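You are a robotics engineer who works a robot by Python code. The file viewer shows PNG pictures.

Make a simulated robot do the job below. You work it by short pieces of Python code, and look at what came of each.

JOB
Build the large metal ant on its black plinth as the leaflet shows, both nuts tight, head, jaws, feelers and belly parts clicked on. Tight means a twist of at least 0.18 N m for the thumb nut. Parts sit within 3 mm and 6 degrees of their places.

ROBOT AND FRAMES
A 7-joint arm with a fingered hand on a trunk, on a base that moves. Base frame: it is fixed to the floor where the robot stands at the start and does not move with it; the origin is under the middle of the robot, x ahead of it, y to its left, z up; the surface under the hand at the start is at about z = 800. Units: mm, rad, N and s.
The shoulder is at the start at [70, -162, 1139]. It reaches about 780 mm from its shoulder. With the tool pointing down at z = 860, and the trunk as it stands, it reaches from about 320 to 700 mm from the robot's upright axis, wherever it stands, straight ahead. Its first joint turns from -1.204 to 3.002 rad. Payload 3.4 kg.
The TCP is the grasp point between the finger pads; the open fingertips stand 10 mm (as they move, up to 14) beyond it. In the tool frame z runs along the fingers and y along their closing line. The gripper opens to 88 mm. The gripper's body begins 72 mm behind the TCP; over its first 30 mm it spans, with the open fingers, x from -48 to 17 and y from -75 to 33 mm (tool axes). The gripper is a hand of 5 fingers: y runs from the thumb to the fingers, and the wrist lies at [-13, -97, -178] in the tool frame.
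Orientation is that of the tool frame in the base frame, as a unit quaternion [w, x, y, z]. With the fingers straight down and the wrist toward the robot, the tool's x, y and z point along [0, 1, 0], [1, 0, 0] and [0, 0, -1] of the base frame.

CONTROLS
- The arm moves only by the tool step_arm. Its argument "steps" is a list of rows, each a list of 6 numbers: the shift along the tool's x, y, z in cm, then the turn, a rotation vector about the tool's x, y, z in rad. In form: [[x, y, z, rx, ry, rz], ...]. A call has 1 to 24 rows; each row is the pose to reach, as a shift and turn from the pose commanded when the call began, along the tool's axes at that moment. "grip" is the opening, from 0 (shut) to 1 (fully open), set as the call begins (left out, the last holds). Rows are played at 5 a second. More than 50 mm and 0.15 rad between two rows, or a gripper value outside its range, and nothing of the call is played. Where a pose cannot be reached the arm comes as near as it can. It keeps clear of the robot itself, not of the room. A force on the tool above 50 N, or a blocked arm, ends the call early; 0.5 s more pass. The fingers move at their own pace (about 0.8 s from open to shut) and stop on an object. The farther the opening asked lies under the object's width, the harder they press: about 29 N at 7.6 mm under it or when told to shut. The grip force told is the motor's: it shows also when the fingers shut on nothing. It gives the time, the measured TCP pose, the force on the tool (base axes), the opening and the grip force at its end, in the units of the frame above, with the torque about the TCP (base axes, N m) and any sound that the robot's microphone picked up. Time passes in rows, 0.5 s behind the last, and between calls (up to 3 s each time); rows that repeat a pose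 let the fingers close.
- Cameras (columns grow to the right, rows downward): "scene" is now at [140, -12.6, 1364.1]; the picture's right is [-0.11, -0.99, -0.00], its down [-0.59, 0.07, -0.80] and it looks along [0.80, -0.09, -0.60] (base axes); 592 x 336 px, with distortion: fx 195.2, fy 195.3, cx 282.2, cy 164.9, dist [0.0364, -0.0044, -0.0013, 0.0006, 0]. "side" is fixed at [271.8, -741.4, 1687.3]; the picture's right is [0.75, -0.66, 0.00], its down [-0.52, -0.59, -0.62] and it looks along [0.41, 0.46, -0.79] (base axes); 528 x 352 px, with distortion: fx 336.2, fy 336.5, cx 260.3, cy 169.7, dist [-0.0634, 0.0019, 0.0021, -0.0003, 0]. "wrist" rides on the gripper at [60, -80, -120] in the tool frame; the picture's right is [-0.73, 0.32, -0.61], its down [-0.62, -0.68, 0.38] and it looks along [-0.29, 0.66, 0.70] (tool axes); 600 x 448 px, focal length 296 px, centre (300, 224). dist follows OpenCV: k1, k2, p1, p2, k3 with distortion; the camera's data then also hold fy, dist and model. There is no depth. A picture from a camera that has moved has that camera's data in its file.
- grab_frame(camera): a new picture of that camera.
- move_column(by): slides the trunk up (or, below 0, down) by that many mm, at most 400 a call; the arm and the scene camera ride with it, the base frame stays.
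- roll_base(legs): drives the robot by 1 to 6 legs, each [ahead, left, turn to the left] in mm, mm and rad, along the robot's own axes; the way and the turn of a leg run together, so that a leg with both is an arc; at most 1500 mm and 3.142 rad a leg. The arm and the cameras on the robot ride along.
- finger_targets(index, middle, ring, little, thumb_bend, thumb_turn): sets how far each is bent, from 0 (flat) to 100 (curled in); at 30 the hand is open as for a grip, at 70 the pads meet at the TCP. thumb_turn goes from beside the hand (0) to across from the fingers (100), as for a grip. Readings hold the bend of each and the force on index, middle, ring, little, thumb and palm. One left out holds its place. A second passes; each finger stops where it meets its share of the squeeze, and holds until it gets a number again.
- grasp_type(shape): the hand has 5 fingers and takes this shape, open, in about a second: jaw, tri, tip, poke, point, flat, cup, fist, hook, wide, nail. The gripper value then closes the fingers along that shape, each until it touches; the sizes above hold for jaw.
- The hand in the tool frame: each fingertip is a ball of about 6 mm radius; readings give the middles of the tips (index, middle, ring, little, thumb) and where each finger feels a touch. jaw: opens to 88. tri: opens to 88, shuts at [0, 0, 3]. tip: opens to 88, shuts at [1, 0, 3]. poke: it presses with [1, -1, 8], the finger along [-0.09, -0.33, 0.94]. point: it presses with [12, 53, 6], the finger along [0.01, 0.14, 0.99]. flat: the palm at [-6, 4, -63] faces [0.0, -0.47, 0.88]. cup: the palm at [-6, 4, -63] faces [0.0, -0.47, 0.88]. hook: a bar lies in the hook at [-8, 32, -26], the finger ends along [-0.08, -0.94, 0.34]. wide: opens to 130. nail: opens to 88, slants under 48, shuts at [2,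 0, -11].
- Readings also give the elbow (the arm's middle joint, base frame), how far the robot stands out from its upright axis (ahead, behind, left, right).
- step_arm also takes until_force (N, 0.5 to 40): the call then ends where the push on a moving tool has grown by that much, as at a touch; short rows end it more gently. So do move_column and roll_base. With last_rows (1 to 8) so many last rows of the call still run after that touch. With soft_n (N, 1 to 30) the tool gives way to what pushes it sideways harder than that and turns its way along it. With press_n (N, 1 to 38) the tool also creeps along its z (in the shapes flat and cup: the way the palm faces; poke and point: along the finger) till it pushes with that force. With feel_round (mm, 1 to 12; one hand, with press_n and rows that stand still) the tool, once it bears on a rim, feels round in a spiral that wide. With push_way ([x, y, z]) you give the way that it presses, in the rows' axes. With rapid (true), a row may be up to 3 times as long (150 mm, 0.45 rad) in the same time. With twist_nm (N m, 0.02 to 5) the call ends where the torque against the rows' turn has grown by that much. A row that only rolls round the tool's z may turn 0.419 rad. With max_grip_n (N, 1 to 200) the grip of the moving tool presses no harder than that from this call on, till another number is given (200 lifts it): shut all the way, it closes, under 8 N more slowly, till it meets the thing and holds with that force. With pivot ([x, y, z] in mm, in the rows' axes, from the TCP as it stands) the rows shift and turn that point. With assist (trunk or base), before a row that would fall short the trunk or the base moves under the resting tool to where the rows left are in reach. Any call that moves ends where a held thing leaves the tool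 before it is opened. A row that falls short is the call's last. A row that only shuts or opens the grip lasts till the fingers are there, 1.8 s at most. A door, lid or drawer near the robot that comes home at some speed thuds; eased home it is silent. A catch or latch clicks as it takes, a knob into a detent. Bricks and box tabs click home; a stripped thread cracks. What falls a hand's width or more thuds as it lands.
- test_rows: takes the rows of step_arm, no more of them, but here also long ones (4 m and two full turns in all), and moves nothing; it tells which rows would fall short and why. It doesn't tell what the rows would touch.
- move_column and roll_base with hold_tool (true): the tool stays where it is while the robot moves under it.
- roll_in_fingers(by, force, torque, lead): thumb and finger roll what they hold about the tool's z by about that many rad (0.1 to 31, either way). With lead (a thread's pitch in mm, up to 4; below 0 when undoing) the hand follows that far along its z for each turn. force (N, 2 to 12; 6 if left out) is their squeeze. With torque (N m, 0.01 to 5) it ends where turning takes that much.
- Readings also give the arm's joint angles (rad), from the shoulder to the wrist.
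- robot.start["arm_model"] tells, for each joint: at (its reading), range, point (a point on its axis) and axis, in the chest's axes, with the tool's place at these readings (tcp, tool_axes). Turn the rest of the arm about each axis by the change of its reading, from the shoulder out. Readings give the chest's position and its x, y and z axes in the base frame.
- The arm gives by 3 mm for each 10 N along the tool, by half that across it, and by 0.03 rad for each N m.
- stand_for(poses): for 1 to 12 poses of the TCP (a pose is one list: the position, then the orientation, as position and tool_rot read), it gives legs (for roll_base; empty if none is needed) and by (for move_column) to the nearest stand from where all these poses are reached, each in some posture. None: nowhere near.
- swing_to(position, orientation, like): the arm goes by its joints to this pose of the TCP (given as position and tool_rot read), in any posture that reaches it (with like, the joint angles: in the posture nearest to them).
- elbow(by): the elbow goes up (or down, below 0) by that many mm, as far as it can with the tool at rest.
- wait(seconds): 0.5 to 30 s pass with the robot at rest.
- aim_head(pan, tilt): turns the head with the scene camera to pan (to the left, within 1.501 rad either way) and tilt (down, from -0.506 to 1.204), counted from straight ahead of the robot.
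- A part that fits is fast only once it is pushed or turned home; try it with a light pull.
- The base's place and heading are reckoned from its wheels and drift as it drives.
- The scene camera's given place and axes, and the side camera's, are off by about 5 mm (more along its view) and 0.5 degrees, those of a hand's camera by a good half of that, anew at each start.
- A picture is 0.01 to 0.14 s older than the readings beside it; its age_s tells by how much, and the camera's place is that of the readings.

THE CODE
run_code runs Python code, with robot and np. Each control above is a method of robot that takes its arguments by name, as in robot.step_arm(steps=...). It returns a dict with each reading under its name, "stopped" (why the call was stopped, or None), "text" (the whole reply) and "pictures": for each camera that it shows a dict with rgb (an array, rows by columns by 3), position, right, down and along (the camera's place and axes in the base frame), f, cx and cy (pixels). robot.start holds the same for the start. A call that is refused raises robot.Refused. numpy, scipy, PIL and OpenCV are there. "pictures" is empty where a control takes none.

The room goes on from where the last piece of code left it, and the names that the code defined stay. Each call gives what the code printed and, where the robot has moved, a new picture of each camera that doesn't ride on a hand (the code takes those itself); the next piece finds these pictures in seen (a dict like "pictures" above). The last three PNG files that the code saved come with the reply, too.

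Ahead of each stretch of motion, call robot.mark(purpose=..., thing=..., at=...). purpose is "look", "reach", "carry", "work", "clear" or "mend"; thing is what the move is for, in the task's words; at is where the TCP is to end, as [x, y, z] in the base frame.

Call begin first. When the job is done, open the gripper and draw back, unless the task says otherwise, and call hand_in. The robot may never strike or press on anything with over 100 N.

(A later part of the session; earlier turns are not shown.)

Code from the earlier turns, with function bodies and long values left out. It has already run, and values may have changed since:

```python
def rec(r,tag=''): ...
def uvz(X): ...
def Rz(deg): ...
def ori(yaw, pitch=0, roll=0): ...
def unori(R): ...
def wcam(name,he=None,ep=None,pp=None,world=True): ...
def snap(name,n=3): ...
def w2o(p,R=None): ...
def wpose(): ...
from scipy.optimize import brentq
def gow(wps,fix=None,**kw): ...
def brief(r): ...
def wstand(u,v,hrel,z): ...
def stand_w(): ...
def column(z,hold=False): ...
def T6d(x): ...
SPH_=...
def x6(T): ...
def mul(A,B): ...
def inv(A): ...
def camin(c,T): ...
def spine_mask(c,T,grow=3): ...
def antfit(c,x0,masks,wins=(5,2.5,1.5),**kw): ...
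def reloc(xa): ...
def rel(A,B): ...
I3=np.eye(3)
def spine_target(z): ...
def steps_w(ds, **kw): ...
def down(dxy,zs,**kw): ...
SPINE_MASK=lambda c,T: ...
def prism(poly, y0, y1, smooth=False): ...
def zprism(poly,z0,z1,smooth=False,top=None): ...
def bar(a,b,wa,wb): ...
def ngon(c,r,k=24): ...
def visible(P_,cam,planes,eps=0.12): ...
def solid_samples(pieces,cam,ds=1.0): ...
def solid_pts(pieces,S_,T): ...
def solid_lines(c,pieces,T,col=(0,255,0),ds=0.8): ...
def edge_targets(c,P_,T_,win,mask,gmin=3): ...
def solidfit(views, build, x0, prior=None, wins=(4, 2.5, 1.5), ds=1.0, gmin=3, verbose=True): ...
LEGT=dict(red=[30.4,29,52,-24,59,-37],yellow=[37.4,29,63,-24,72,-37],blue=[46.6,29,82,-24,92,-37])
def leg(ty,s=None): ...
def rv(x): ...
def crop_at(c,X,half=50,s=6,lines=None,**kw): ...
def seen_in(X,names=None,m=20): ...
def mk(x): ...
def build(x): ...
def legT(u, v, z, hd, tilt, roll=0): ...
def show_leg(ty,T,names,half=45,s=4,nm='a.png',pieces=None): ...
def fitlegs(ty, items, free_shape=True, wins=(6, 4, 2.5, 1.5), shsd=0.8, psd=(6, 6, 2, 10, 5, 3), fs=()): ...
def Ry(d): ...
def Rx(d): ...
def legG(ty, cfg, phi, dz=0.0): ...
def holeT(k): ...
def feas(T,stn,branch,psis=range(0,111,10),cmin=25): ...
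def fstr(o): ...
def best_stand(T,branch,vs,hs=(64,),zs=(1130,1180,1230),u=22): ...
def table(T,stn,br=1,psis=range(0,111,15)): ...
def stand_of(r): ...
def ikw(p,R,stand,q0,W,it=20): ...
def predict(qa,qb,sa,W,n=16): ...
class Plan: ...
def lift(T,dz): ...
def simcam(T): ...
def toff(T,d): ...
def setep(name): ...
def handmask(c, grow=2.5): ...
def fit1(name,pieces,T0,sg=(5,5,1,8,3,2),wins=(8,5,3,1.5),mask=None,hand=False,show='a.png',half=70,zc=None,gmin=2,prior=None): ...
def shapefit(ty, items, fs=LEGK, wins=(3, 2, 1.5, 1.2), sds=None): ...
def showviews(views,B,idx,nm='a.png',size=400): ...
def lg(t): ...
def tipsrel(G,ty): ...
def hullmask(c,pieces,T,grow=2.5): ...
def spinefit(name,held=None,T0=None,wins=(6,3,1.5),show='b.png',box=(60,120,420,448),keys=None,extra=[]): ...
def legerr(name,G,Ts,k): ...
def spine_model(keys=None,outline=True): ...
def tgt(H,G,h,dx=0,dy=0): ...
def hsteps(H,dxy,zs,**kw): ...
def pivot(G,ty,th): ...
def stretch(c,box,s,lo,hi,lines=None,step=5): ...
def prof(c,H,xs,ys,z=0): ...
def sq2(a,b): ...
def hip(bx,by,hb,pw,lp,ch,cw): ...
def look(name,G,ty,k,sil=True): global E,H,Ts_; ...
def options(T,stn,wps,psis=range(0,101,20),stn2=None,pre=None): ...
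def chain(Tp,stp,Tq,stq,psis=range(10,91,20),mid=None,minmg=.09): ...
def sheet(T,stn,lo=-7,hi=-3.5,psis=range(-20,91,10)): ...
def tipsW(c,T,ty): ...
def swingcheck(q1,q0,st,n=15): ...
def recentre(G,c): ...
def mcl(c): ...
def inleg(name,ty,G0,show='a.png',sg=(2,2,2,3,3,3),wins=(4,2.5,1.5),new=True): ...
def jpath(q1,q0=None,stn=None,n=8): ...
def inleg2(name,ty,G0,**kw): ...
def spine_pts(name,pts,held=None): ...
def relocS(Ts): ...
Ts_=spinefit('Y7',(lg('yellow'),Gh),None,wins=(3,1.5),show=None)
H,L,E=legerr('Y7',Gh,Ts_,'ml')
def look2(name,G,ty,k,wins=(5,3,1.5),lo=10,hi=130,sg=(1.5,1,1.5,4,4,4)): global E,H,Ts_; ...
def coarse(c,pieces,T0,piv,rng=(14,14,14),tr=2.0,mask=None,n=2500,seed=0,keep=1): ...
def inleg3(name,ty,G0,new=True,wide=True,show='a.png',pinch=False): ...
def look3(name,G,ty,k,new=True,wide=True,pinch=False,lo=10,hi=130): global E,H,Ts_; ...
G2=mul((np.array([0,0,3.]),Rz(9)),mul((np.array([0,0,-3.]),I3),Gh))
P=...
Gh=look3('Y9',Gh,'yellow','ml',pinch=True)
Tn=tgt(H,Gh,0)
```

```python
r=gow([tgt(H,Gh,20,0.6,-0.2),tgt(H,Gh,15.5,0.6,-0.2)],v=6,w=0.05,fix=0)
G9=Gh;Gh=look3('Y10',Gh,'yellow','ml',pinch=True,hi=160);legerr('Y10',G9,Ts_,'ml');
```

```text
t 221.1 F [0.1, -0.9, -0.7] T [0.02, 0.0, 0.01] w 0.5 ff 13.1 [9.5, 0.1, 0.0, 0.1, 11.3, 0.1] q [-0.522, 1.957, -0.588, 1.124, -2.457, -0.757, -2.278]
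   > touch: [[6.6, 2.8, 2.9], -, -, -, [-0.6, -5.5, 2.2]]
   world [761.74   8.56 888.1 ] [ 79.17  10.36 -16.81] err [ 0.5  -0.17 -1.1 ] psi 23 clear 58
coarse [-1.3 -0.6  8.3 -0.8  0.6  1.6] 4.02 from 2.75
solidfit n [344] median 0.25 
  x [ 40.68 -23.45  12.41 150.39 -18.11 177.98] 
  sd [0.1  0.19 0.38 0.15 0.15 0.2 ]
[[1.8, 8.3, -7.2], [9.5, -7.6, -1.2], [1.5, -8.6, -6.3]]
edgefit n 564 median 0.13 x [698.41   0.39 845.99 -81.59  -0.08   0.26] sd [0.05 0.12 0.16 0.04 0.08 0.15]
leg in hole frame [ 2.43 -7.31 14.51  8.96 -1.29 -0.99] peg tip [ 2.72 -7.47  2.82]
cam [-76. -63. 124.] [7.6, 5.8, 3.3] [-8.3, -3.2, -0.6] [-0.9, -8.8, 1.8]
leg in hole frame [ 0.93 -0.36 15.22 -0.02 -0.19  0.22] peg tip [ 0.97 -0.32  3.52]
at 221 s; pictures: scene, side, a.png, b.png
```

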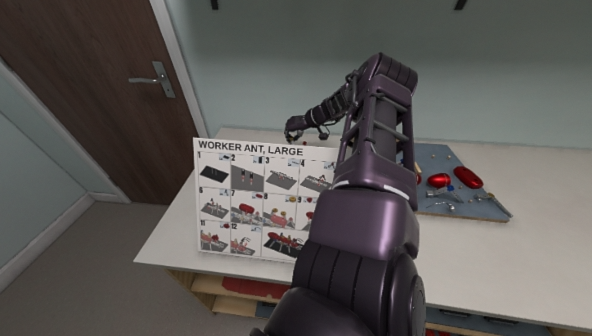

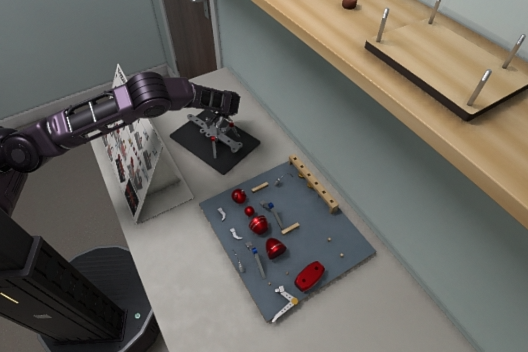

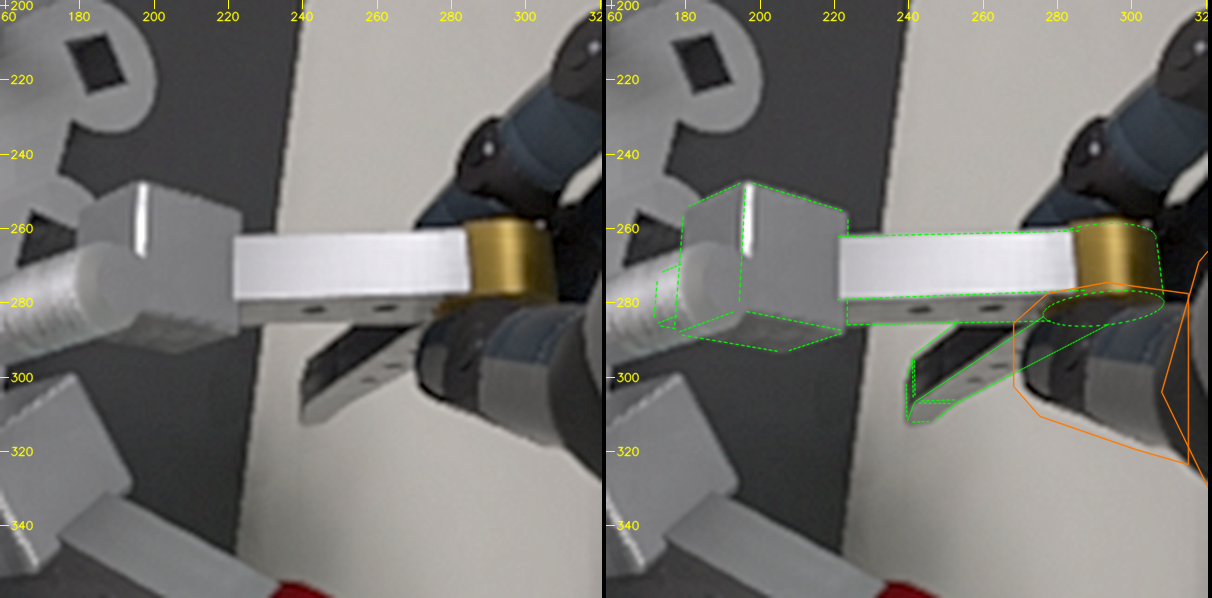

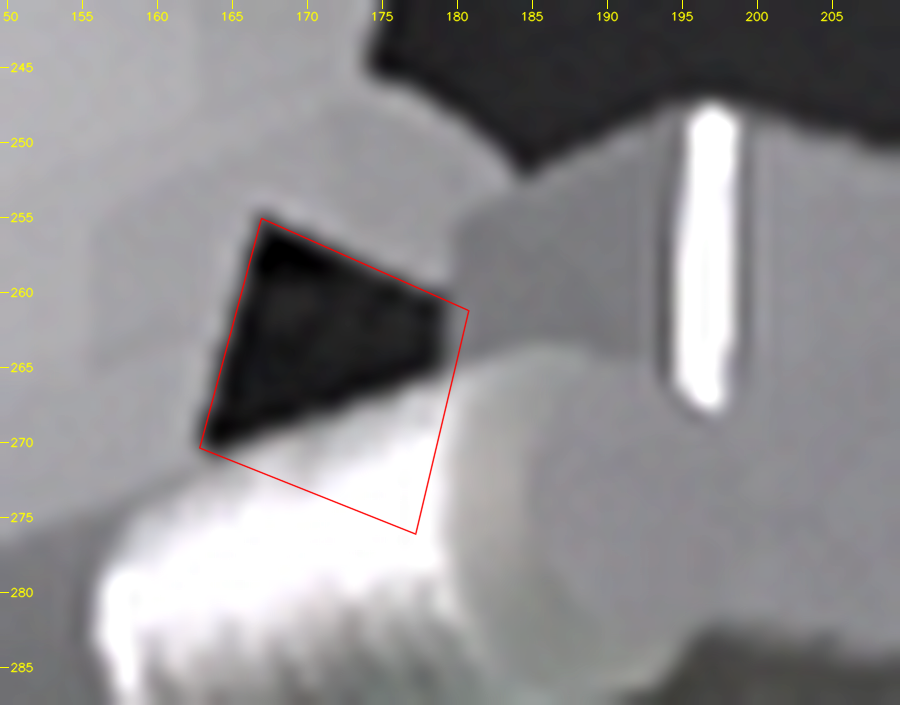

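```python
r=gow([tgt(H,Gh,15.8,0.6,-0.2)],v=4,w=0.05,fix=0)
G9=Gh;Gh=look3('Y11',Gh,'yellow','ml',pinch=True,hi=160);legerr('Y11',G9,Ts_,'ml');print(r['bend'])
```

```text
t 222.7 F [-0.2, -0.1, -0.9] T [-0.01, 0.01, -0.03] w 0.0 ff 13.1 [10.3, 0.0, 0.0, 0.0, 12.2, 0.1] q [-0.438, 1.99, -0.656, 1.244, -2.368, -0.599, -2.246]
   > touch: [[8.6, 2.9, 3.5], -, -, -, [0.5, -5.0, 2.1]]
   world [760.04   8.24 888.6 ] [ 69.84  10.19 -14.89] err [-0.89 -0.6   0.14] psi 24 clear 65
coarse [-2.   1.   7.8  0.6  0.8  0.9] 3.94 from 2.1
solidfit n [337] median 0.33 
  x [ 37.93 -28.86  11.25 141.4  -20.04 177.83] 
  sd [0.11 0.2  0.42 0.14 0.14 0.17]
[[1.0, 8.4, -6.9], [8.5, -9.2, -1.9], [0.2, -8.3, -6.4]]
edgefit n 554 median 0.14 x [698.59  -0.14 846.97 -81.79  -0.05   0.26] sd [0.06 0.1  0.18 0.04 0.09 0.17]
leg in hole frame [-1.28 -6.24 16.13  8.68  2.35 -3.2 ] peg tip [-1.66 -6.96  4.46]
cam [-84. -45. 127.] [10.2, 5.1, 3.1] [-7.7, -2.9, 0.3] [0.1, -8.2, 1.7]
leg in hole frame [-0.68 -0.14 15.29  0.16  0.47 -0.32] peg tip [-0.78 -0.21  3.59]
[69.0, 74.0, 100.0, 100.0, 68.0, 100.0]
at 223 s; pictures: scene, side, a.png, b.png
```

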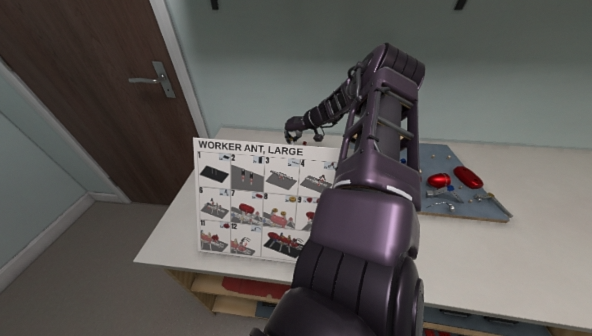

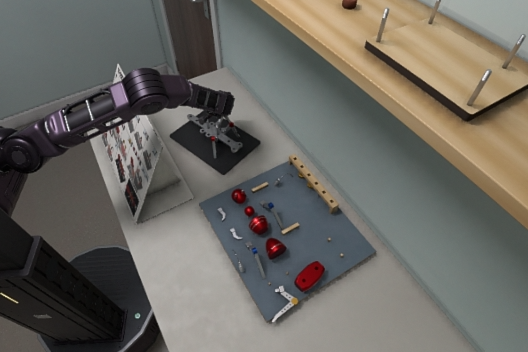

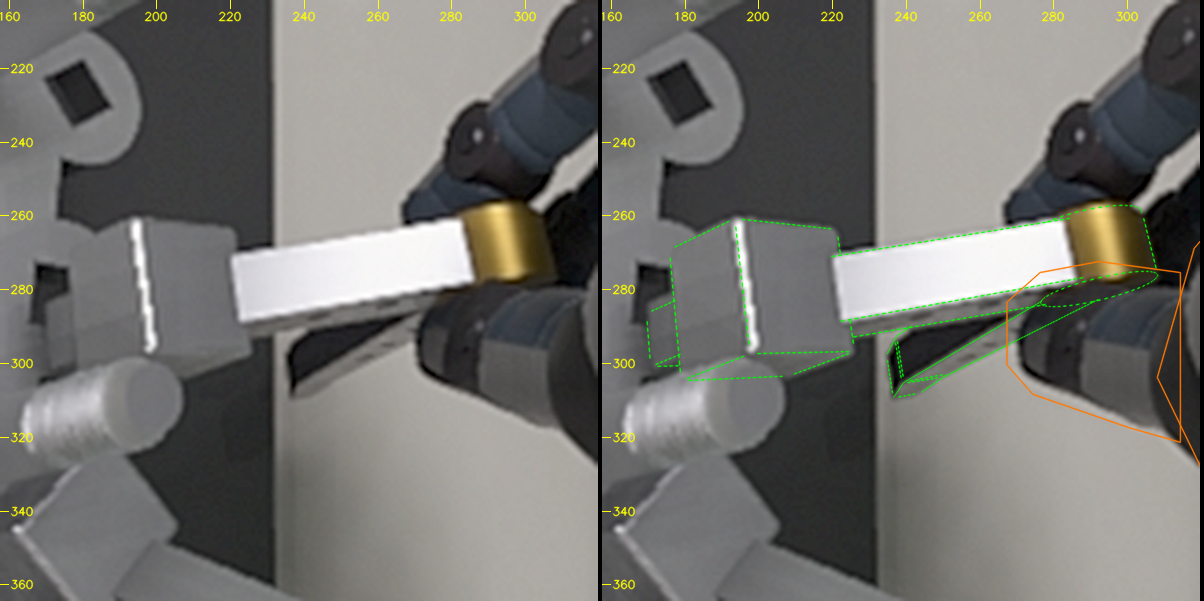

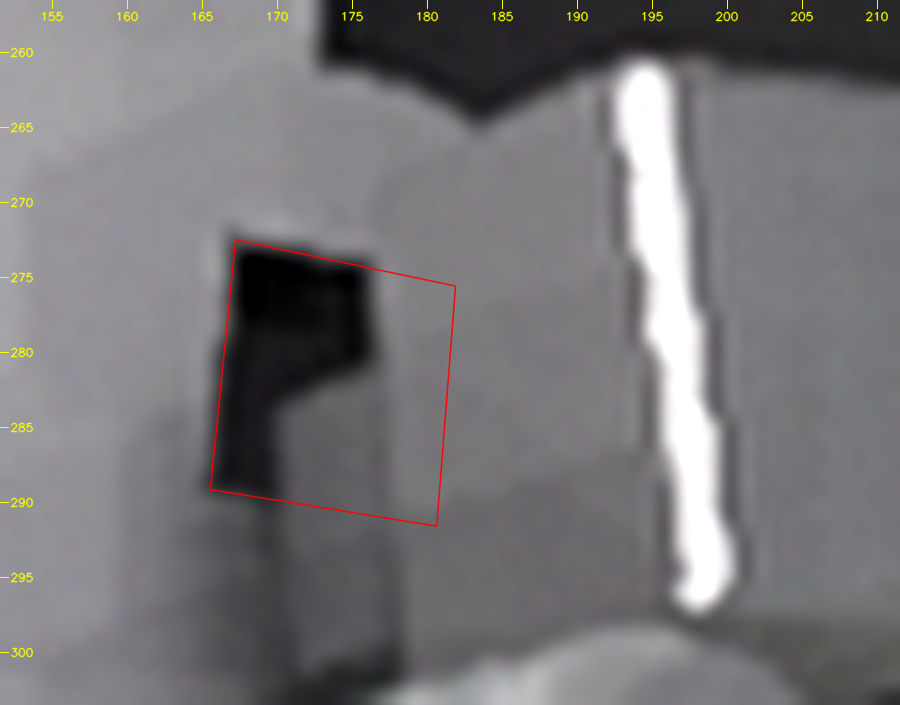

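```python
def standT(xy,hd,zp,zf,ty='yellow'):
    # leg standing with its peg's tip at xy (world) on height zp and its foot on height zf
    f=lambda t:[min((Ry(-t)@p_)[2] for p_ in P_) for P_ in ([np.array([a,0,-11.3]) for a in (-3,3)],[np.array([LEGT[ty][4]+a*.8,0,LEGT[ty][5]+a*.6]) for a in (-2.3,2.3)])]
    t=brentq(lambda t:f(t)[0]-f(t)[1]-(zp-zf),-10,40);R=Rz(hd)@Ry(-t);tip=R@[0,0,-11.3];return (np.r_[np.array(xy)-tip[:2],zp-f(t)[0]],R),t
def femG(ty,cfg,phi,d=9.):
    G=legG(ty,cfg,phi,0);a=np.array([LEGT[ty][0]-5.9,0,LEGT[ty][1]-3.9]);a/=np.linalg.norm(a);return (G[0]-a*d+np.array([0,0,-0.8]),G[1])
print(standT([0,0],0,814,814))
Sd,t_=standT((Ts_[0]+Ts_[1]@[-6,52,0])[:2],x6(H)[3]-6,Ts_[0][2]-38,Ts_[0][2]-46.5);print(t_,uvz(Sd[0]))
Tn=mul(Sd,inv(Gh));print(uvz(Tn[0]),unori(Tn[1]));p,R=wpose()
P=Plan().go([(p+H[1]@[28,3,3],R),lift(Tn,15),Tn])
for ph in (20,26,32):
    Tr=mul(Sd,femG('yellow','R',ph));Tq=mul(H,femG('yellow','R',ph));print(ph,unori(Tr[1]))
    P.copy().go([Tr]).go([lift(Tr,45),lift(Tq,25),Tq])
```

```text
((array([ -3.94,   0.  , 825.64]), array([[ 0.94,  0.  , -0.35],
       [ 0.  ,  1.  ,  0.  ],
       [ 0.35,  0.  ,  0.94]])), 20.396301496055155)
13.969607304715652 [731.06 151.49 820.66]
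[763.91 156.85 856.58] [ 58.79  22.18 -26.56]
go       ok clr -13 mg 0.10 |q6| 0.01 [ 1.88  1.74 -2.33  1.4  -2.26 -0.01 -2.9 ] psi 70 clr -13 [764. 157. 857.] [ 59.  22. -27.]
20 [ 92.21  -0.   -33.97]
go       ok clr -13 mg 0.10 |q6| 0.03 [-0.45  1.81 -0.43  1.2  -2.76 -0.5  -2.56] psi 38 clr 31 [752. 156. 853.] [ 92.   0. -34.]
go       ok clr  33 mg 0.10 |q6| 0.50 [-0.7   1.94 -0.39  1.   -2.76 -0.9  -2.34] psi 25 clr 43 [734. 146. 873.] [ 98.  -0. -20.]
26 [ 92.21  -0.   -39.97]
go       ok clr -13 mg 0.10 |q6| 0.02 [-0.14  1.75 -0.65  1.29 -2.76 -0.37 -2.71] psi 45 clr 20 [752. 156. 852.] [ 92.   0. -40.]
go       ok clr  22 mg 0.10 |q6| 0.37 [-0.5   1.91 -0.51  1.13 -2.76 -0.75 -2.46] psi 30 clr 49 [734. 146. 873.] [ 98.  -0. -26.]
32 [ 92.21  -0.   -45.97]
go       ok clr -13 mg 0.10 |q6| 0.02 [ 0.46  1.7  -1.15  1.36 -2.76 -0.27 -2.87] psi 53 clr 4 [751. 156. 852.] [ 92.   0. -46.]
go       ok clr   6 mg 0.10 |q6| 0.27 [-0.28  1.87 -0.65  1.24 -2.76 -0.62 -2.59] psi 35 clr 47 [734. 146. 873.] [ 98.  -0. -32.]
at 223 s; pictures: none, as the robot has not moved
```

```python
robot.mark(purpose='mend',thing='yellow-knee leg',at=[float(a) for a in w2o(wpose()[0])])
Sd,t_=standT((H[0]+H[1]@[-11,0,0])[:2],x6(H)[3]+2,H[0][2],H[0][2]-38);print(t_,rel(H,Sd))
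Gx=mul((np.array([0,0,3.]),Rz(5)),mul((np.array([0,0,-3.]),I3),Gh))
Tn=mul(lift(Sd,3.5),inv(Gx));print(uvz(Tn[0]),unori(Tn[1]))
P=Plan().go([Tn])
if P.o[:,0].all() and P.o[:,1].min()>25:
    r=gow([Tn],v=6,w=0.05,fix=0,grip=0.0,max_grip_n=8)
    Gh=look3('Y12',Gx,'yellow','ml',pinch=True,hi=160);c=wcam('Y12');L=mul((c['tp'],c['tR']),Gh);print('rel stand',rel(Sd,L),'foot',(inv(H)[0]+inv(H)[1]@(L[0]+L[1]@[70,0,-37.5])).round(1))
```

```text
Traceback (most recent call last):
  File "code188", line 2, in <module>
    Sd,t_=standT((H[0]+H[1]@[-11,0,0])[:2],x6(H)[3]+2,H[0][2],H[0][2]-38);print(t_,rel(H,Sd))
          ~~~~~~^^^^^^^^^^^^^^^^^^^^^^^^^^^^^^^^^^^^^^^^^^^^^^^^^^^^^^^^^
  File "code187", line 4, in standT
    t=brentq(lambda t:f(t)[0]-f(t)[1]-(zp-zf),-10,40);R=Rz(hd)@Ry(-t);tip=R@[0,0,-11.3];return (np.r_[np.array(xy)-tip[:2],zp-f(t)[0]],R),t
ValueError: f(a) and f(b) must have different signs
at 223 s; pictures: none, as the robot has not moved
```

```python
src=r'''
def standT(xy,hd,zp,zf,ty='yellow'):
    f=lambda t:[min((Ry(-t)@p_)[2] for p_ in P_) for P_ in ([np.array([a,0,-11.3]) for a in (-3,3)],[np.array([LEGT[ty][4]+a*.8,0,LEGT[ty][5]+a*.6]) for a in (-2.3,2.3)])]
    t=brentq(lambda t:f(t)[0]-f(t)[1]-(zp-zf),-30,40);R=Rz(hd)@Ry(-t);tip=R@[0,0,-11.3];return (np.r_[np.array(xy)-tip[:2],zp-f(t)[0]],R),t
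def femG(ty,cfg,phi,d=9.):
    G=legG(ty,cfg,phi,0);a=np.array([LEGT[ty][0]-5.9,0,LEGT[ty][1]-3.9]);a/=np.linalg.norm(a);return (G[0]-a*d+np.array([0,0,-0.8]),G[1])
'''
open('lib36.py','w').write(src);exec(src)
Sd,t_=standT((H[0]+H[1]@[-11,0,0])[:2],x6(H)[3]+2,H[0][2],H[0][2]-38);print(t_,rel(H,Sd))
Gx=mul((np.array([0,0,3.]),Rz(5)),mul((np.array([0,0,-3.]),I3),Gh))
Tn=mul(lift(Sd,3.5),inv(Gx));print(uvz(Tn[0]),unori(Tn[1]))
P=Plan().go([Tn])
if P.o[:,0].all() and P.o[:,1].min()>25:
    r=gow([Tn],v=6,w=0.05,fix=0,grip=0.0,max_grip_n=8)
    Gh=look3('Y12',Gx,'yellow','ml',pinch=True,hi=160);c=wcam('Y12');L=mul((c['tp'],c['tR']),Gh);print('rel stand',rel(Sd,L),'foot',(inv(H)[0]+inv(H)[1]@(L[0]+L[1]@[70,0,-37.5])).round(1))
```

```text
-10.596539000887912 [-8.87  0.06 11.7   2.01 10.86  0.06]
[741.65 147.98 881.09] [66.45  6.99 -6.71]
go       ok clr  59 mg 0.46 |q6| 0.61 [-0.68  2.02 -0.56  1.1  -2.4  -0.75 -2.  ] psi 15 clr 59 [742. 148. 881.] [66.  7. -7.]
t 224.3 F [-0.9, 0.3, -0.3] T [-0.01, -0.03, -0.02] w 0.8 ff 8.2 [7.2, 0.0, 0.1, 0.0, 7.3, 0.1] q [-0.637, 2.026, -0.583, 1.131, -2.398, -0.726, -2.023]
   > touch: [[7.3, 3.5, 4.4], -, -, -, [3.4, -5.2, 3.2]]
   world [755.63   8.67 880.3 ] [66.43  7.14 -6.91] err [-0.58  0.97 -0.79] psi 16 clear 63
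coarse [ 10.5 -21.1 -17.1  -1.6   1.1   1.5] 3.21 from 1.62
solidfit n [177] median 0.50 
  x [  38.97   -6.98   26.38  168.53    5.59 -173.91] 
  sd [0.17 0.28 0.43 0.4  0.71 0.5 ]
[[-1.5, 8.0, -10.6], [13.4, -1.0, -8.8], [1.5, -8.0, -9.0]]
edgefit n 564 median 0.15 x [696.83   0.66 846.31 -81.84  -0.05   0.22] sd [0.05 0.09 0.17 0.04 0.1  0.18]
leg in hole frame [  5.63  15.63   2.39 -21.66 -13.49  11.84] peg tip [ 9.   16.88 -8.75]
cam [-74. -43. 136.] [8.0, 5.4, 3.3] [-8.3, -0.7, 1.0] [1.8, -9.8, 3.1]
rel stand [ 15.1   16.11  -7.29 -25.2  -23.36  16.5 ] foot [ 79.7  -5.5 -17. ]
at 224 s; pictures: scene, side, a.png, b.png
```

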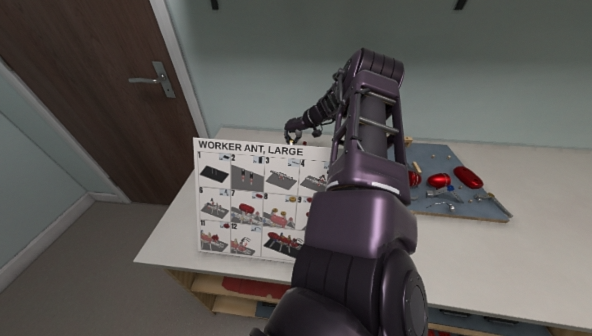

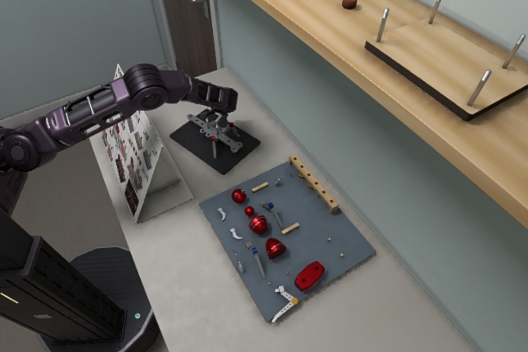

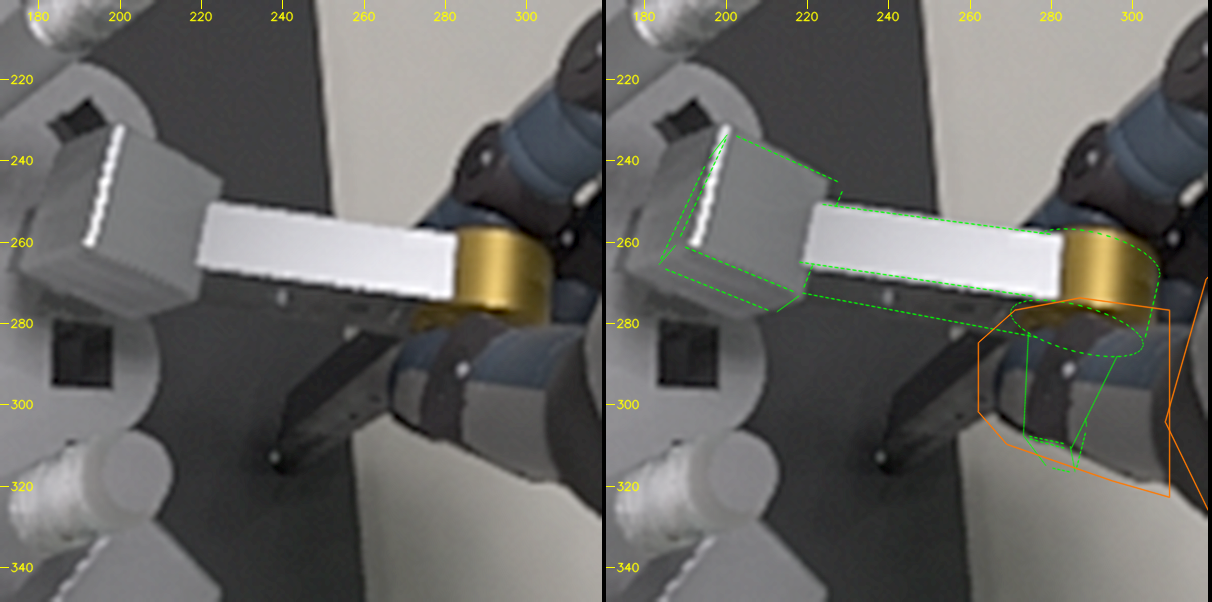

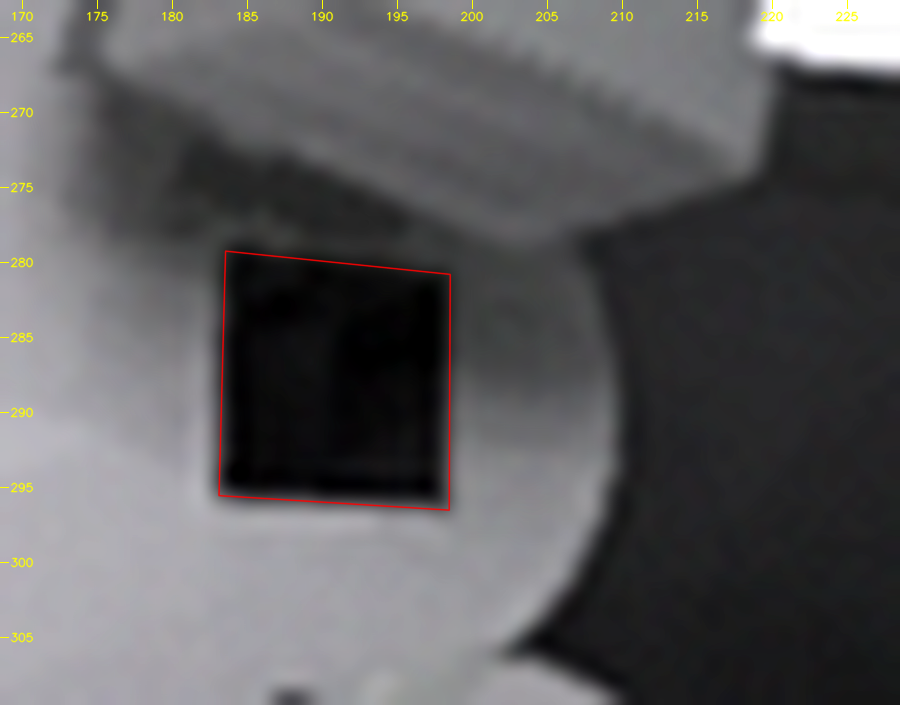

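```python
Gh=look3('Y12',T6d([44.6,-16,12.5,161.5,-18,176.5]),'yellow','ml',new=False,pinch=True,hi=160);c=wcam('Y12')
def standinfo(c,G):
    L=mul((c['tp'],c['tR']),G);f=lambda p_:(inv(H)[0]+inv(H)[1]@(L[0]+L[1]@np.array(p_))).round(1);print('world ypr',x6(L)[3:],'peg',f([0,0,-11.3]),'foot',f([70,0,-37.5]));return L
L=standinfo(c,Gh)
```

```text
coarse [ 12.8 -19.   -1.2  -1.7   1.6  -0.8] 3.22 from 2.56
solidfit n [168] median 0.45 
  x [  38.87   -7.     24.56  167.34    5.23 -171.71] 
  sd [0.21 0.33 0.48 0.5  1.   0.81]
[[-1.8, 7.9, -12.4], [12.9, -1.4, -10.1], [0.9, -8.1, -10.1]]
edgefit n 547 median 0.15 x [696.82   0.63 846.35 -81.84  -0.06   0.2 ] sd [0.05 0.09 0.18 0.04 0.1  0.18]
leg in hole frame [  5.41  15.51   4.16 -20.41 -13.26  13.89] peg tip [ 8.83 17.23 -6.89]
cam [-74. -43. 136.] [8.0, 5.4, 3.3] [-8.3, -0.7, 1.0] [1.8, -9.8, 3.1]
world ypr [-12.26 -13.47  13.9 ] peg [ 8.7 17.2 -6.5] foot [ 80.2  -2.7 -15.2]
at 224 s; pictures: a.png, b.png
```

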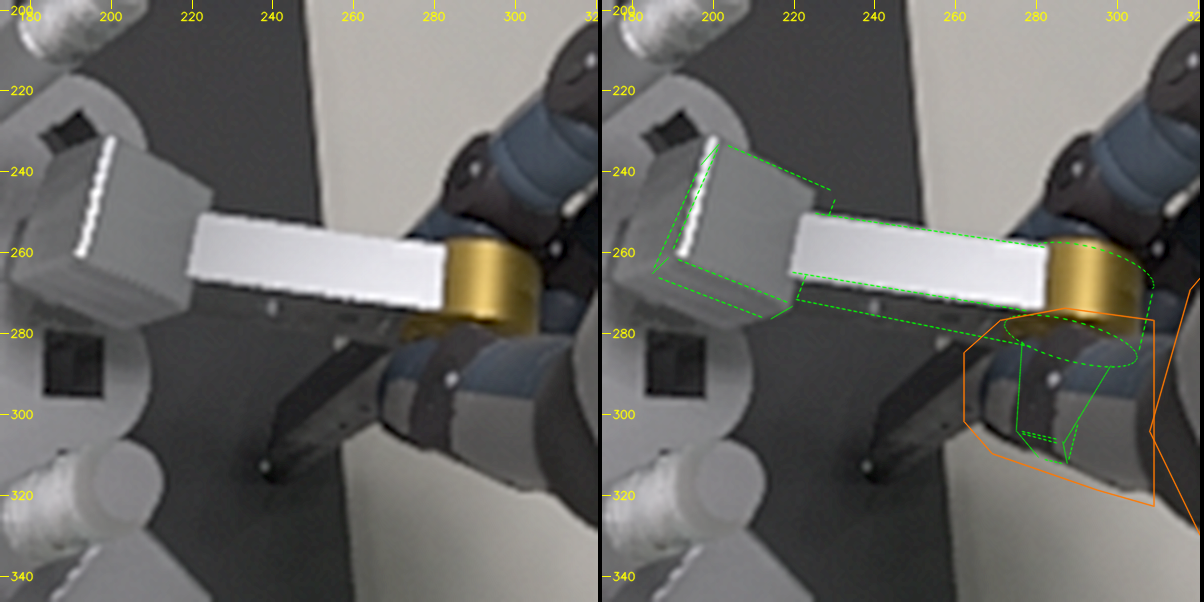

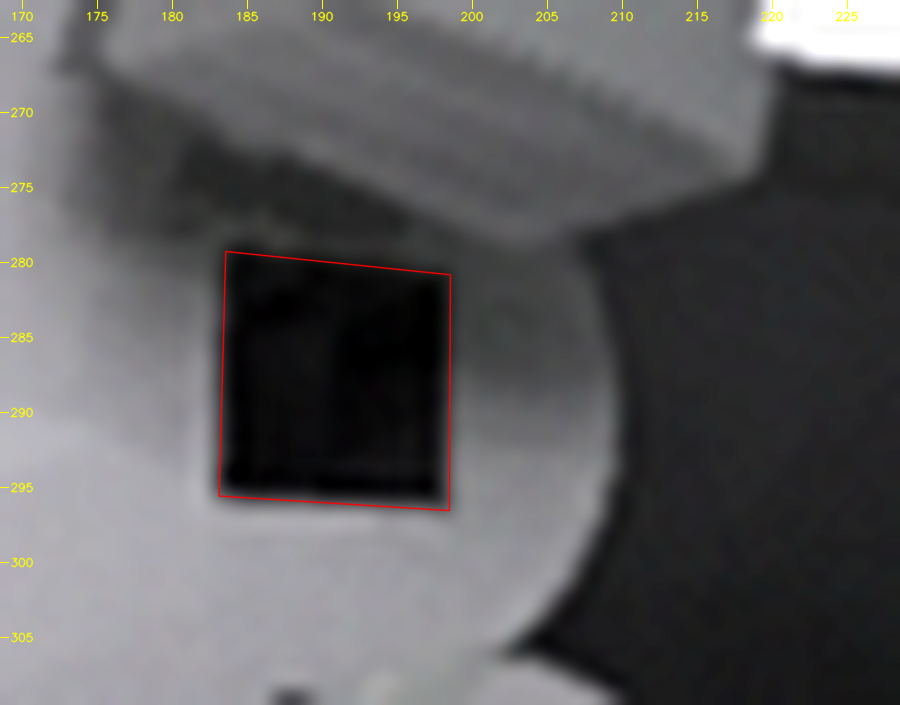

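```python
s=open('lib35.py').read().replace("return (np.sqrt(np.minimum(g,25))*m).sum()/(m.sum()+10)","return (np.sqrt(np.minimum(g,12))*m+0.9*(1-m)).mean()");open('lib35.py','w').write(s);exec(s)
Gh=look3('Y12',T6d([44.6,-16,12.5,161.5,-18,176.5]),'yellow','ml',new=False,pinch=True,hi=160);c=wcam('Y12');L=standinfo(c,Gh)
```

```text
coarse [-0.4 -1.2 -0.4  0.  -0.   1.6] 2.39 from 2.14
solidfit n [341] median 0.33 
  x [ 44.68 -16.46  13.45 161.6  -17.21 177.3 ] 
  sd [0.08 0.19 0.34 0.17 0.13 0.22]
[[0.4, 8.1, -7.2], [12.6, -3.1, -1.5], [1.4, -8.3, -7.4]]
edgefit n 538 median 0.15 x [696.82   0.64 846.35 -81.84  -0.06   0.21] sd [0.05 0.09 0.18 0.04 0.1  0.19]
leg in hole frame [ -6.21  10.15  13.27 -12.73   8.6    1.96] peg tip [-7.82 10.93  1.71]
cam [-74. -43. 136.] [8.0, 5.4, 3.3] [-8.3, -0.7, 1.0] [1.8, -9.8, 3.1]
world ypr [-4.57  8.38  1.95] peg [-7.8 10.9  2.1] foot [ 56.1  -2.6 -34.3]
at 224 s; pictures: a.png, b.png
```

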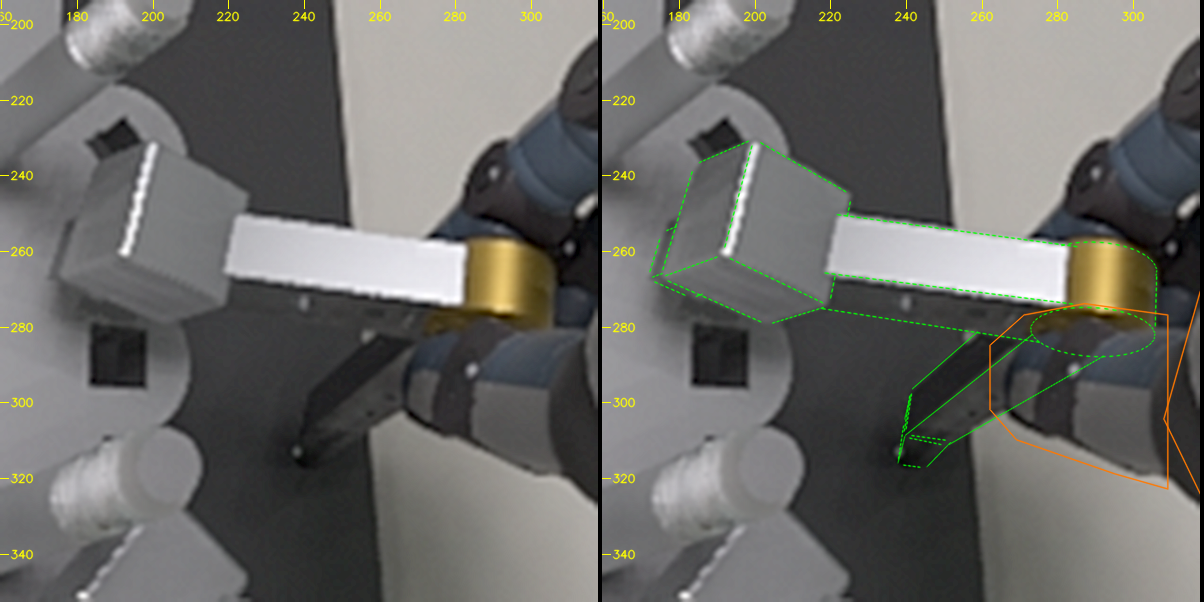

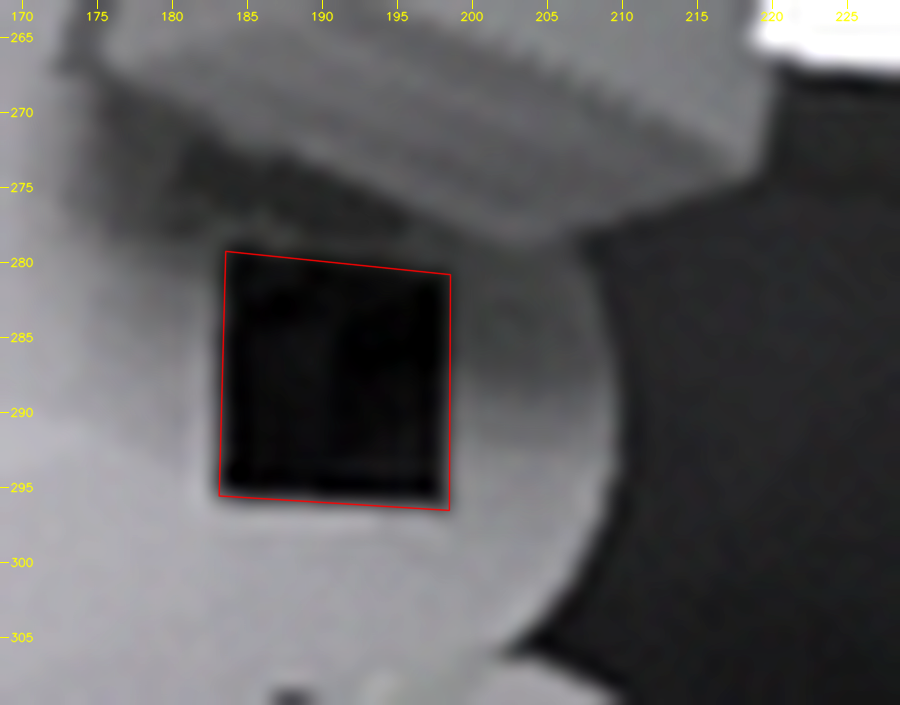

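```python
Sd,t_=standT((H[0]+H[1]@[-10,1.5,0])[:2],x6(L)[3]+2,H[0][2],H[0][2]-38)
Tn=mul(Sd,inv(Gh));print(uvz(Tn[0]),unori(Tn[1]))
r=gow([lift(Tn,2),lift(Tn,-0.5)],v=4,w=0.04,fix=0)
Gh=look3('Y13',Gh,'yellow','ml',pinch=True,hi=160);c=wcam('Y13');L=standinfo(c,Gh)
```

```text
[742.66 142.27 876.98] [68.6   4.6  -5.43]
t 225.8 F [-0.8, -0.6, 1.4] T [-0.01, 0.03, 0.02] w 0.0 ff 7.9 [7.3, 0.1, 0.1, 0.0, 7.2, 0.1] q [-0.749, 2.032, -0.543, 1.028, -2.438, -0.831, -1.955]
   > touch: [[6.1, 2.4, 4.2], -, -, -, [1.5, -5.0, 2.3]]
   world [756.45   1.58 877.7 ] [68.59  4.53 -5.19] err [ 0.28 -0.34  1.22] psi 12 clear 55
coarse [ 0.4 -0.7 -1.4  0.   0.3 -0.4] 2.13 from 1.81
solidfit n [321] median 0.29 
  x [ 44.53 -14.53  13.92 163.33 -16.54 178.04] 
  sd [0.08 0.19 0.35 0.17 0.13 0.24]
[[1.3, 8.2, -8.2], [12.2, -2.9, -1.8], [1.0, -8.5, -7.5]]
edgefit n 539 median 0.13 x [697.58   0.48 847.41 -81.61  -0.23   0.13] sd [0.04 0.11 0.18 0.04 0.1  0.2 ]
leg in hole frame [ -7.37   2.52  11.29 -12.62  10.44   1.14] peg tip [-9.39  3.21 -0.22]
cam [-69. -52. 138.] [6.7, 6.1, 4.4] [-8.3, -0.7, 1.0] [1.8, -9.8, 3.1]
world ypr [-4.27 10.26  0.94] peg [-9.3  3.2  0.2] foot [ 53.3 -10.3 -38.3]
at 226 s; pictures: scene, side, a.png, b.png
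```

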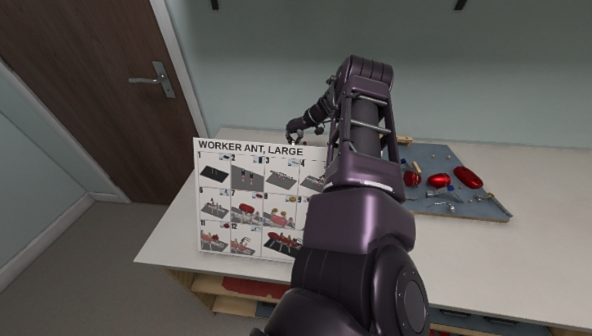

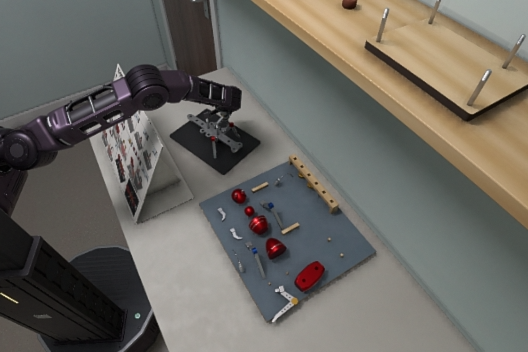

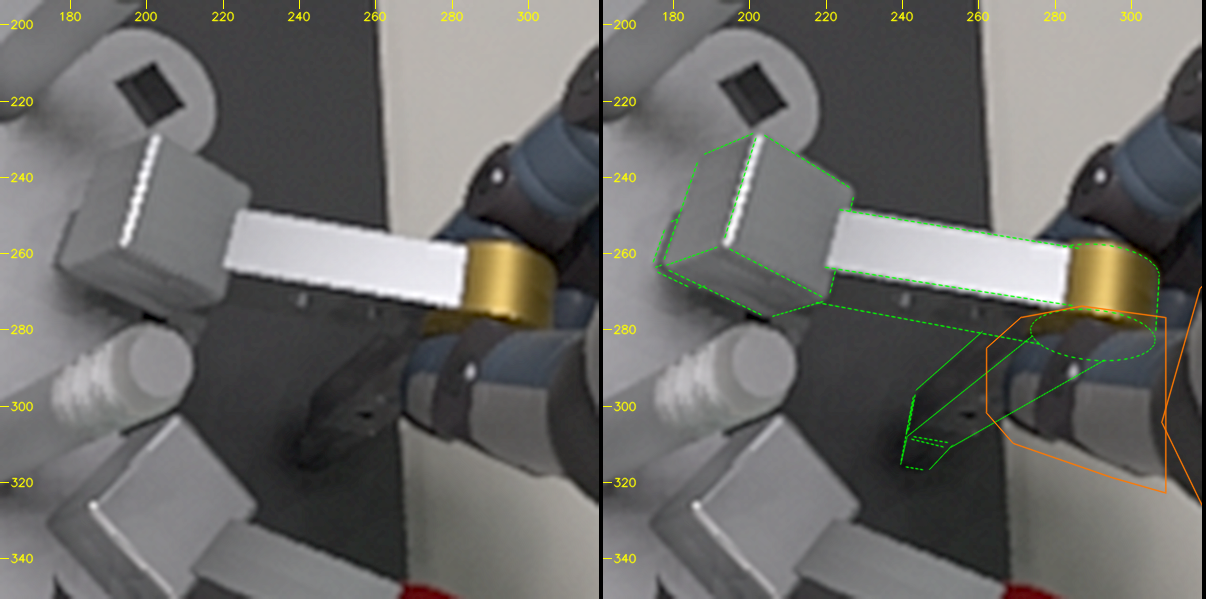

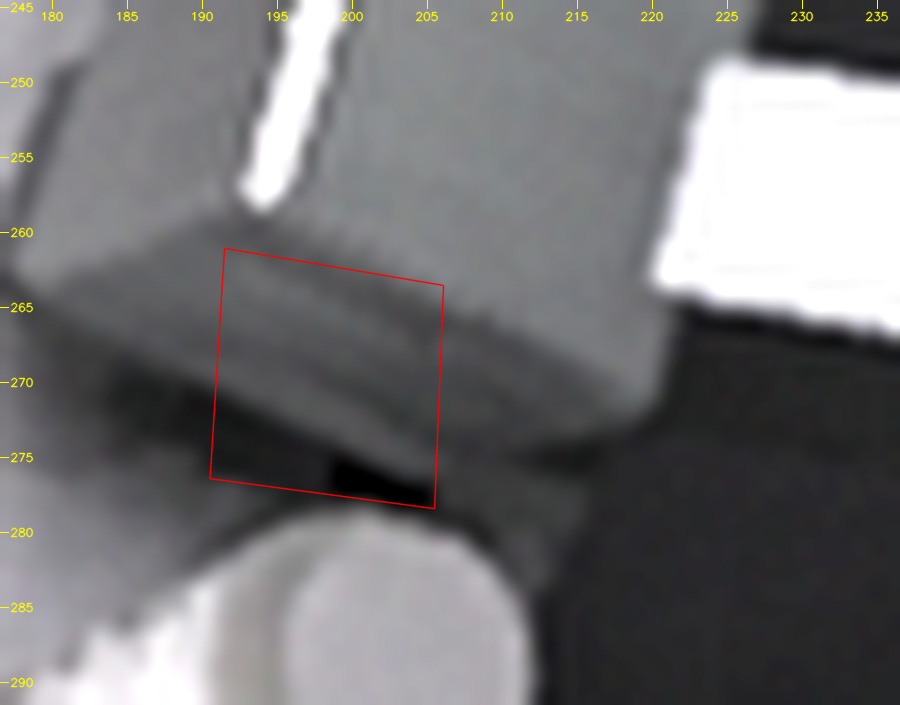

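```python
r=rec(robot.finger_targets(index=59,thumb_bend=58));brief(r);print(r['fingertips'],r['bend'])
c=snap('Y14');Ts_=spinefit('Y14',(lg('yellow'),Gh),Ts_,wins=(3,1.5),show=None);H=mul(Ts_,(np.r_[SPH_['ml'],0.],Rz(90)))
L0=mul((c['tp'],c['tR']),Gh);L0=coarse(c,lg('yellow'),L0,L0[0]+L0[1]@[30,0,0],rng=(6,3,10),tr=[2,2,.5],mask=handmask(c))
L=fit1('Y14',lg('yellow'),L0,sg=(3,3,.7,5,1.5,1.5),wins=(3,2,1.5));print(rel(H,L),tipsW(c,L,'yellow'))
```

```text
t 227.7 F [0.0, 0.2, 0.4] T [-0.04, -0.02, 0.01] w 24.5 ff 0.2 [0.0, 0.1, 0.0, 0.0, 0.0, 0.0] q [-0.744, 2.032, -0.548, 1.031, -2.438, -0.827, -1.957]
   > mean force: [0.13, -0.04, 0.05]
[[4.9, 17.3, 3.9], [-8.3, -0.7, 1.0], [-21.7, -3.7, -54.8], [-31.7, -5.6, -58.5], [0.1, -21.2, 2.1]] [58.0, 73.0, 100.0, 100.0, 58.0, 100.0]
edgefit n 562 median 0.14 x [696.74   1.12 847.03 -81.69  -0.18   0.18] sd [0.04 0.11 0.18 0.04 0.1  0.2 ]
coarse [-1.1 -0.1 -0.8 -0.   1.9  0.2] 2.25 from 1.47
solidfit n [345] median 0.29 
  x [710.91   7.63 857.47  -5.16  10.14   0.54] 
  sd [0.19 0.2  0.37 0.19 0.12 0.25]
[ -6.9    4.37  10.4  -13.44  10.36   0.68] [[5.4, 16.2, -5.7], [12.0, -4.9, -1.6], [-0.8, -22.1, -7.2]]
at 228 s; pictures: scene, side, a.png
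```

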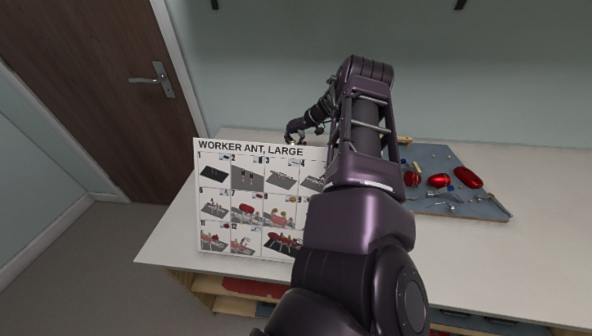

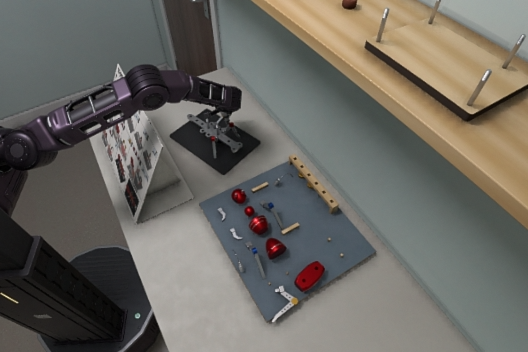

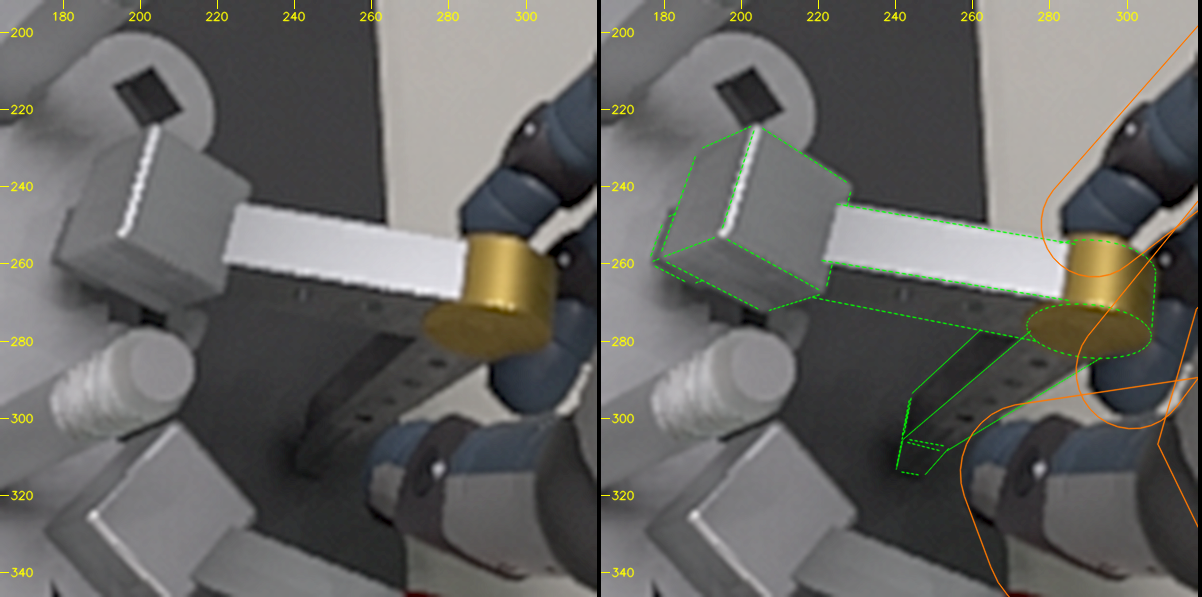

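```python
p,R=wpose();xh=Rz(x6(L)[3])[:,0];yh=Rz(x6(L)[3])[:,1]
for ph in (20,24,28,32):
    Tr=mul(L,femG('yellow','R',ph,8));Tq=mul(H,femG('yellow','R',ph,8));print(ph,unori(Tr[1]))
    Plan().go([(p+xh*9+yh*3+[0,0,4],R)],quiet=True).go([Tr]).go([lift(Tq,15),Tq])
```

```text
20 [84.75  0.53 -9.86]
go       ok clr  45 mg 0.31 |q6| 0.88 [-0.8   2.05 -0.5   0.98 -2.55 -0.95 -2.12] psi 12 clr 52 [731. 142. 878.] [ 85.   1. -10.]
go       ok clr  48 mg 0.24 |q6| 0.92 [-0.75  1.99 -0.45  1.01 -2.62 -0.92 -2.41] psi 18 clr 48 [733. 147. 874.] [ 98.  -0. -20.]
24 [ 84.75   0.53 -13.86]
go       ok clr  46 mg 0.31 |q6| 0.83 [-0.69  2.04 -0.55  1.09 -2.54 -0.83 -2.21] psi 14 clr 62 [730. 142. 878.] [ 85.   1. -14.]
go       ok clr  54 mg 0.24 |q6| 0.82 [-0.63  1.97 -0.51  1.1  -2.62 -0.82 -2.5 ] psi 22 clr 54 [733. 147. 874.] [ 98.  -0. -24.]
28 [ 84.75   0.53 -17.86]
go       ok clr  46 mg 0.31 |q6| 0.73 [-0.59  2.04 -0.6   1.18 -2.53 -0.73 -2.3 ] psi 18 clr 69 [730. 142. 878.] [ 85.   1. -18.]
go       ok clr  57 mg 0.25 |q6| 0.73 [-0.5   1.95 -0.57  1.18 -2.61 -0.73 -2.59] psi 25 clr 57 [732. 147. 874.] [ 98.  -0. -28.]
32 [ 84.75   0.53 -21.86]
go       ok clr  46 mg 0.31 |q6| 0.62 [-0.49  2.02 -0.64  1.26 -2.51 -0.62 -2.4 ] psi 21 clr 68 [730. 142. 878.] [ 85.   1. -22.]
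go       ok clr  53 mg 0.26 |q6| 0.62 [-0.38  1.92 -0.64  1.25 -2.6  -0.65 -2.68] psi 29 clr 53 [732. 147. 873.] [ 98.  -0. -32.]
at 228 s; pictures: none, as the robot has not moved
```

```python
Tr=mul(L,femG('yellow','R',26,8.5))
r=gow([(p+xh*8+yh*3+[0,0,3],ori(76,3,-10))],v=5,w=0.07,fix=0)
p2,R2=wpose()
r=gow([(p2+[0,0,.5],R2,.4),Tr],v=6,w=0.07,fix=0,grip=0.31)
c=snap('Y15');L=fit1('Y15',lg('yellow'),L,sg=(2,2,.7,2,1,1),wins=(5,3,1.5));print(tipsW(c,L,'yellow'),c['r']['fingertips'])
```

```text
t 229.1 F [0.4, 0.4, 0.1] T [0.0, 0.02, 0.04] w 24.5 ff 0.1 [0.0, 0.0, 0.0, 0.1, 0.0, 0.0] q [-0.791, 2.035, -0.492, 0.977, -2.489, -0.859, -2.049]
   world [765.2    4.82 879.5 ] [ 76.18   2.96 -10.27] err [ 1.63  1.06 -0.3 ] psi 13 clear 52
t 231.2 F [1.4, 1.0, -0.4] T [0.01, 0.02, -0.03] w 25.9 ff 0.0 [0.0, 0.1, 0.0, 0.0, 0.1, 0.1] q [-0.634, 2.082, -0.639, 1.169, -2.447, -0.794, -2.3]
   world [742.53   2.86 879.5 ] [ 84.51   0.53 -15.63] err [-1.01 -1.57  1.43] psi 12 clear 73
solidfit n [364] median 0.26 
  x [711.37   6.5  856.92  -5.44  10.25  -0.25] 
  sd [0.24 0.25 0.37 0.19 0.13 0.24]
[[-14.3, 19.0, -7.9], [-1.8, 17.7, -0.7], [-8.8, -22.0, -4.1]] [[7.0, 19.7, 3.7], [-7.4, 18.5, 2.6], [-20.8, -6.3, -47.3], [-31.0, -7.7, -52.3], [0.1, -21.2, 2.1]]
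at 231 s; pictures: scene, side, a.png
```

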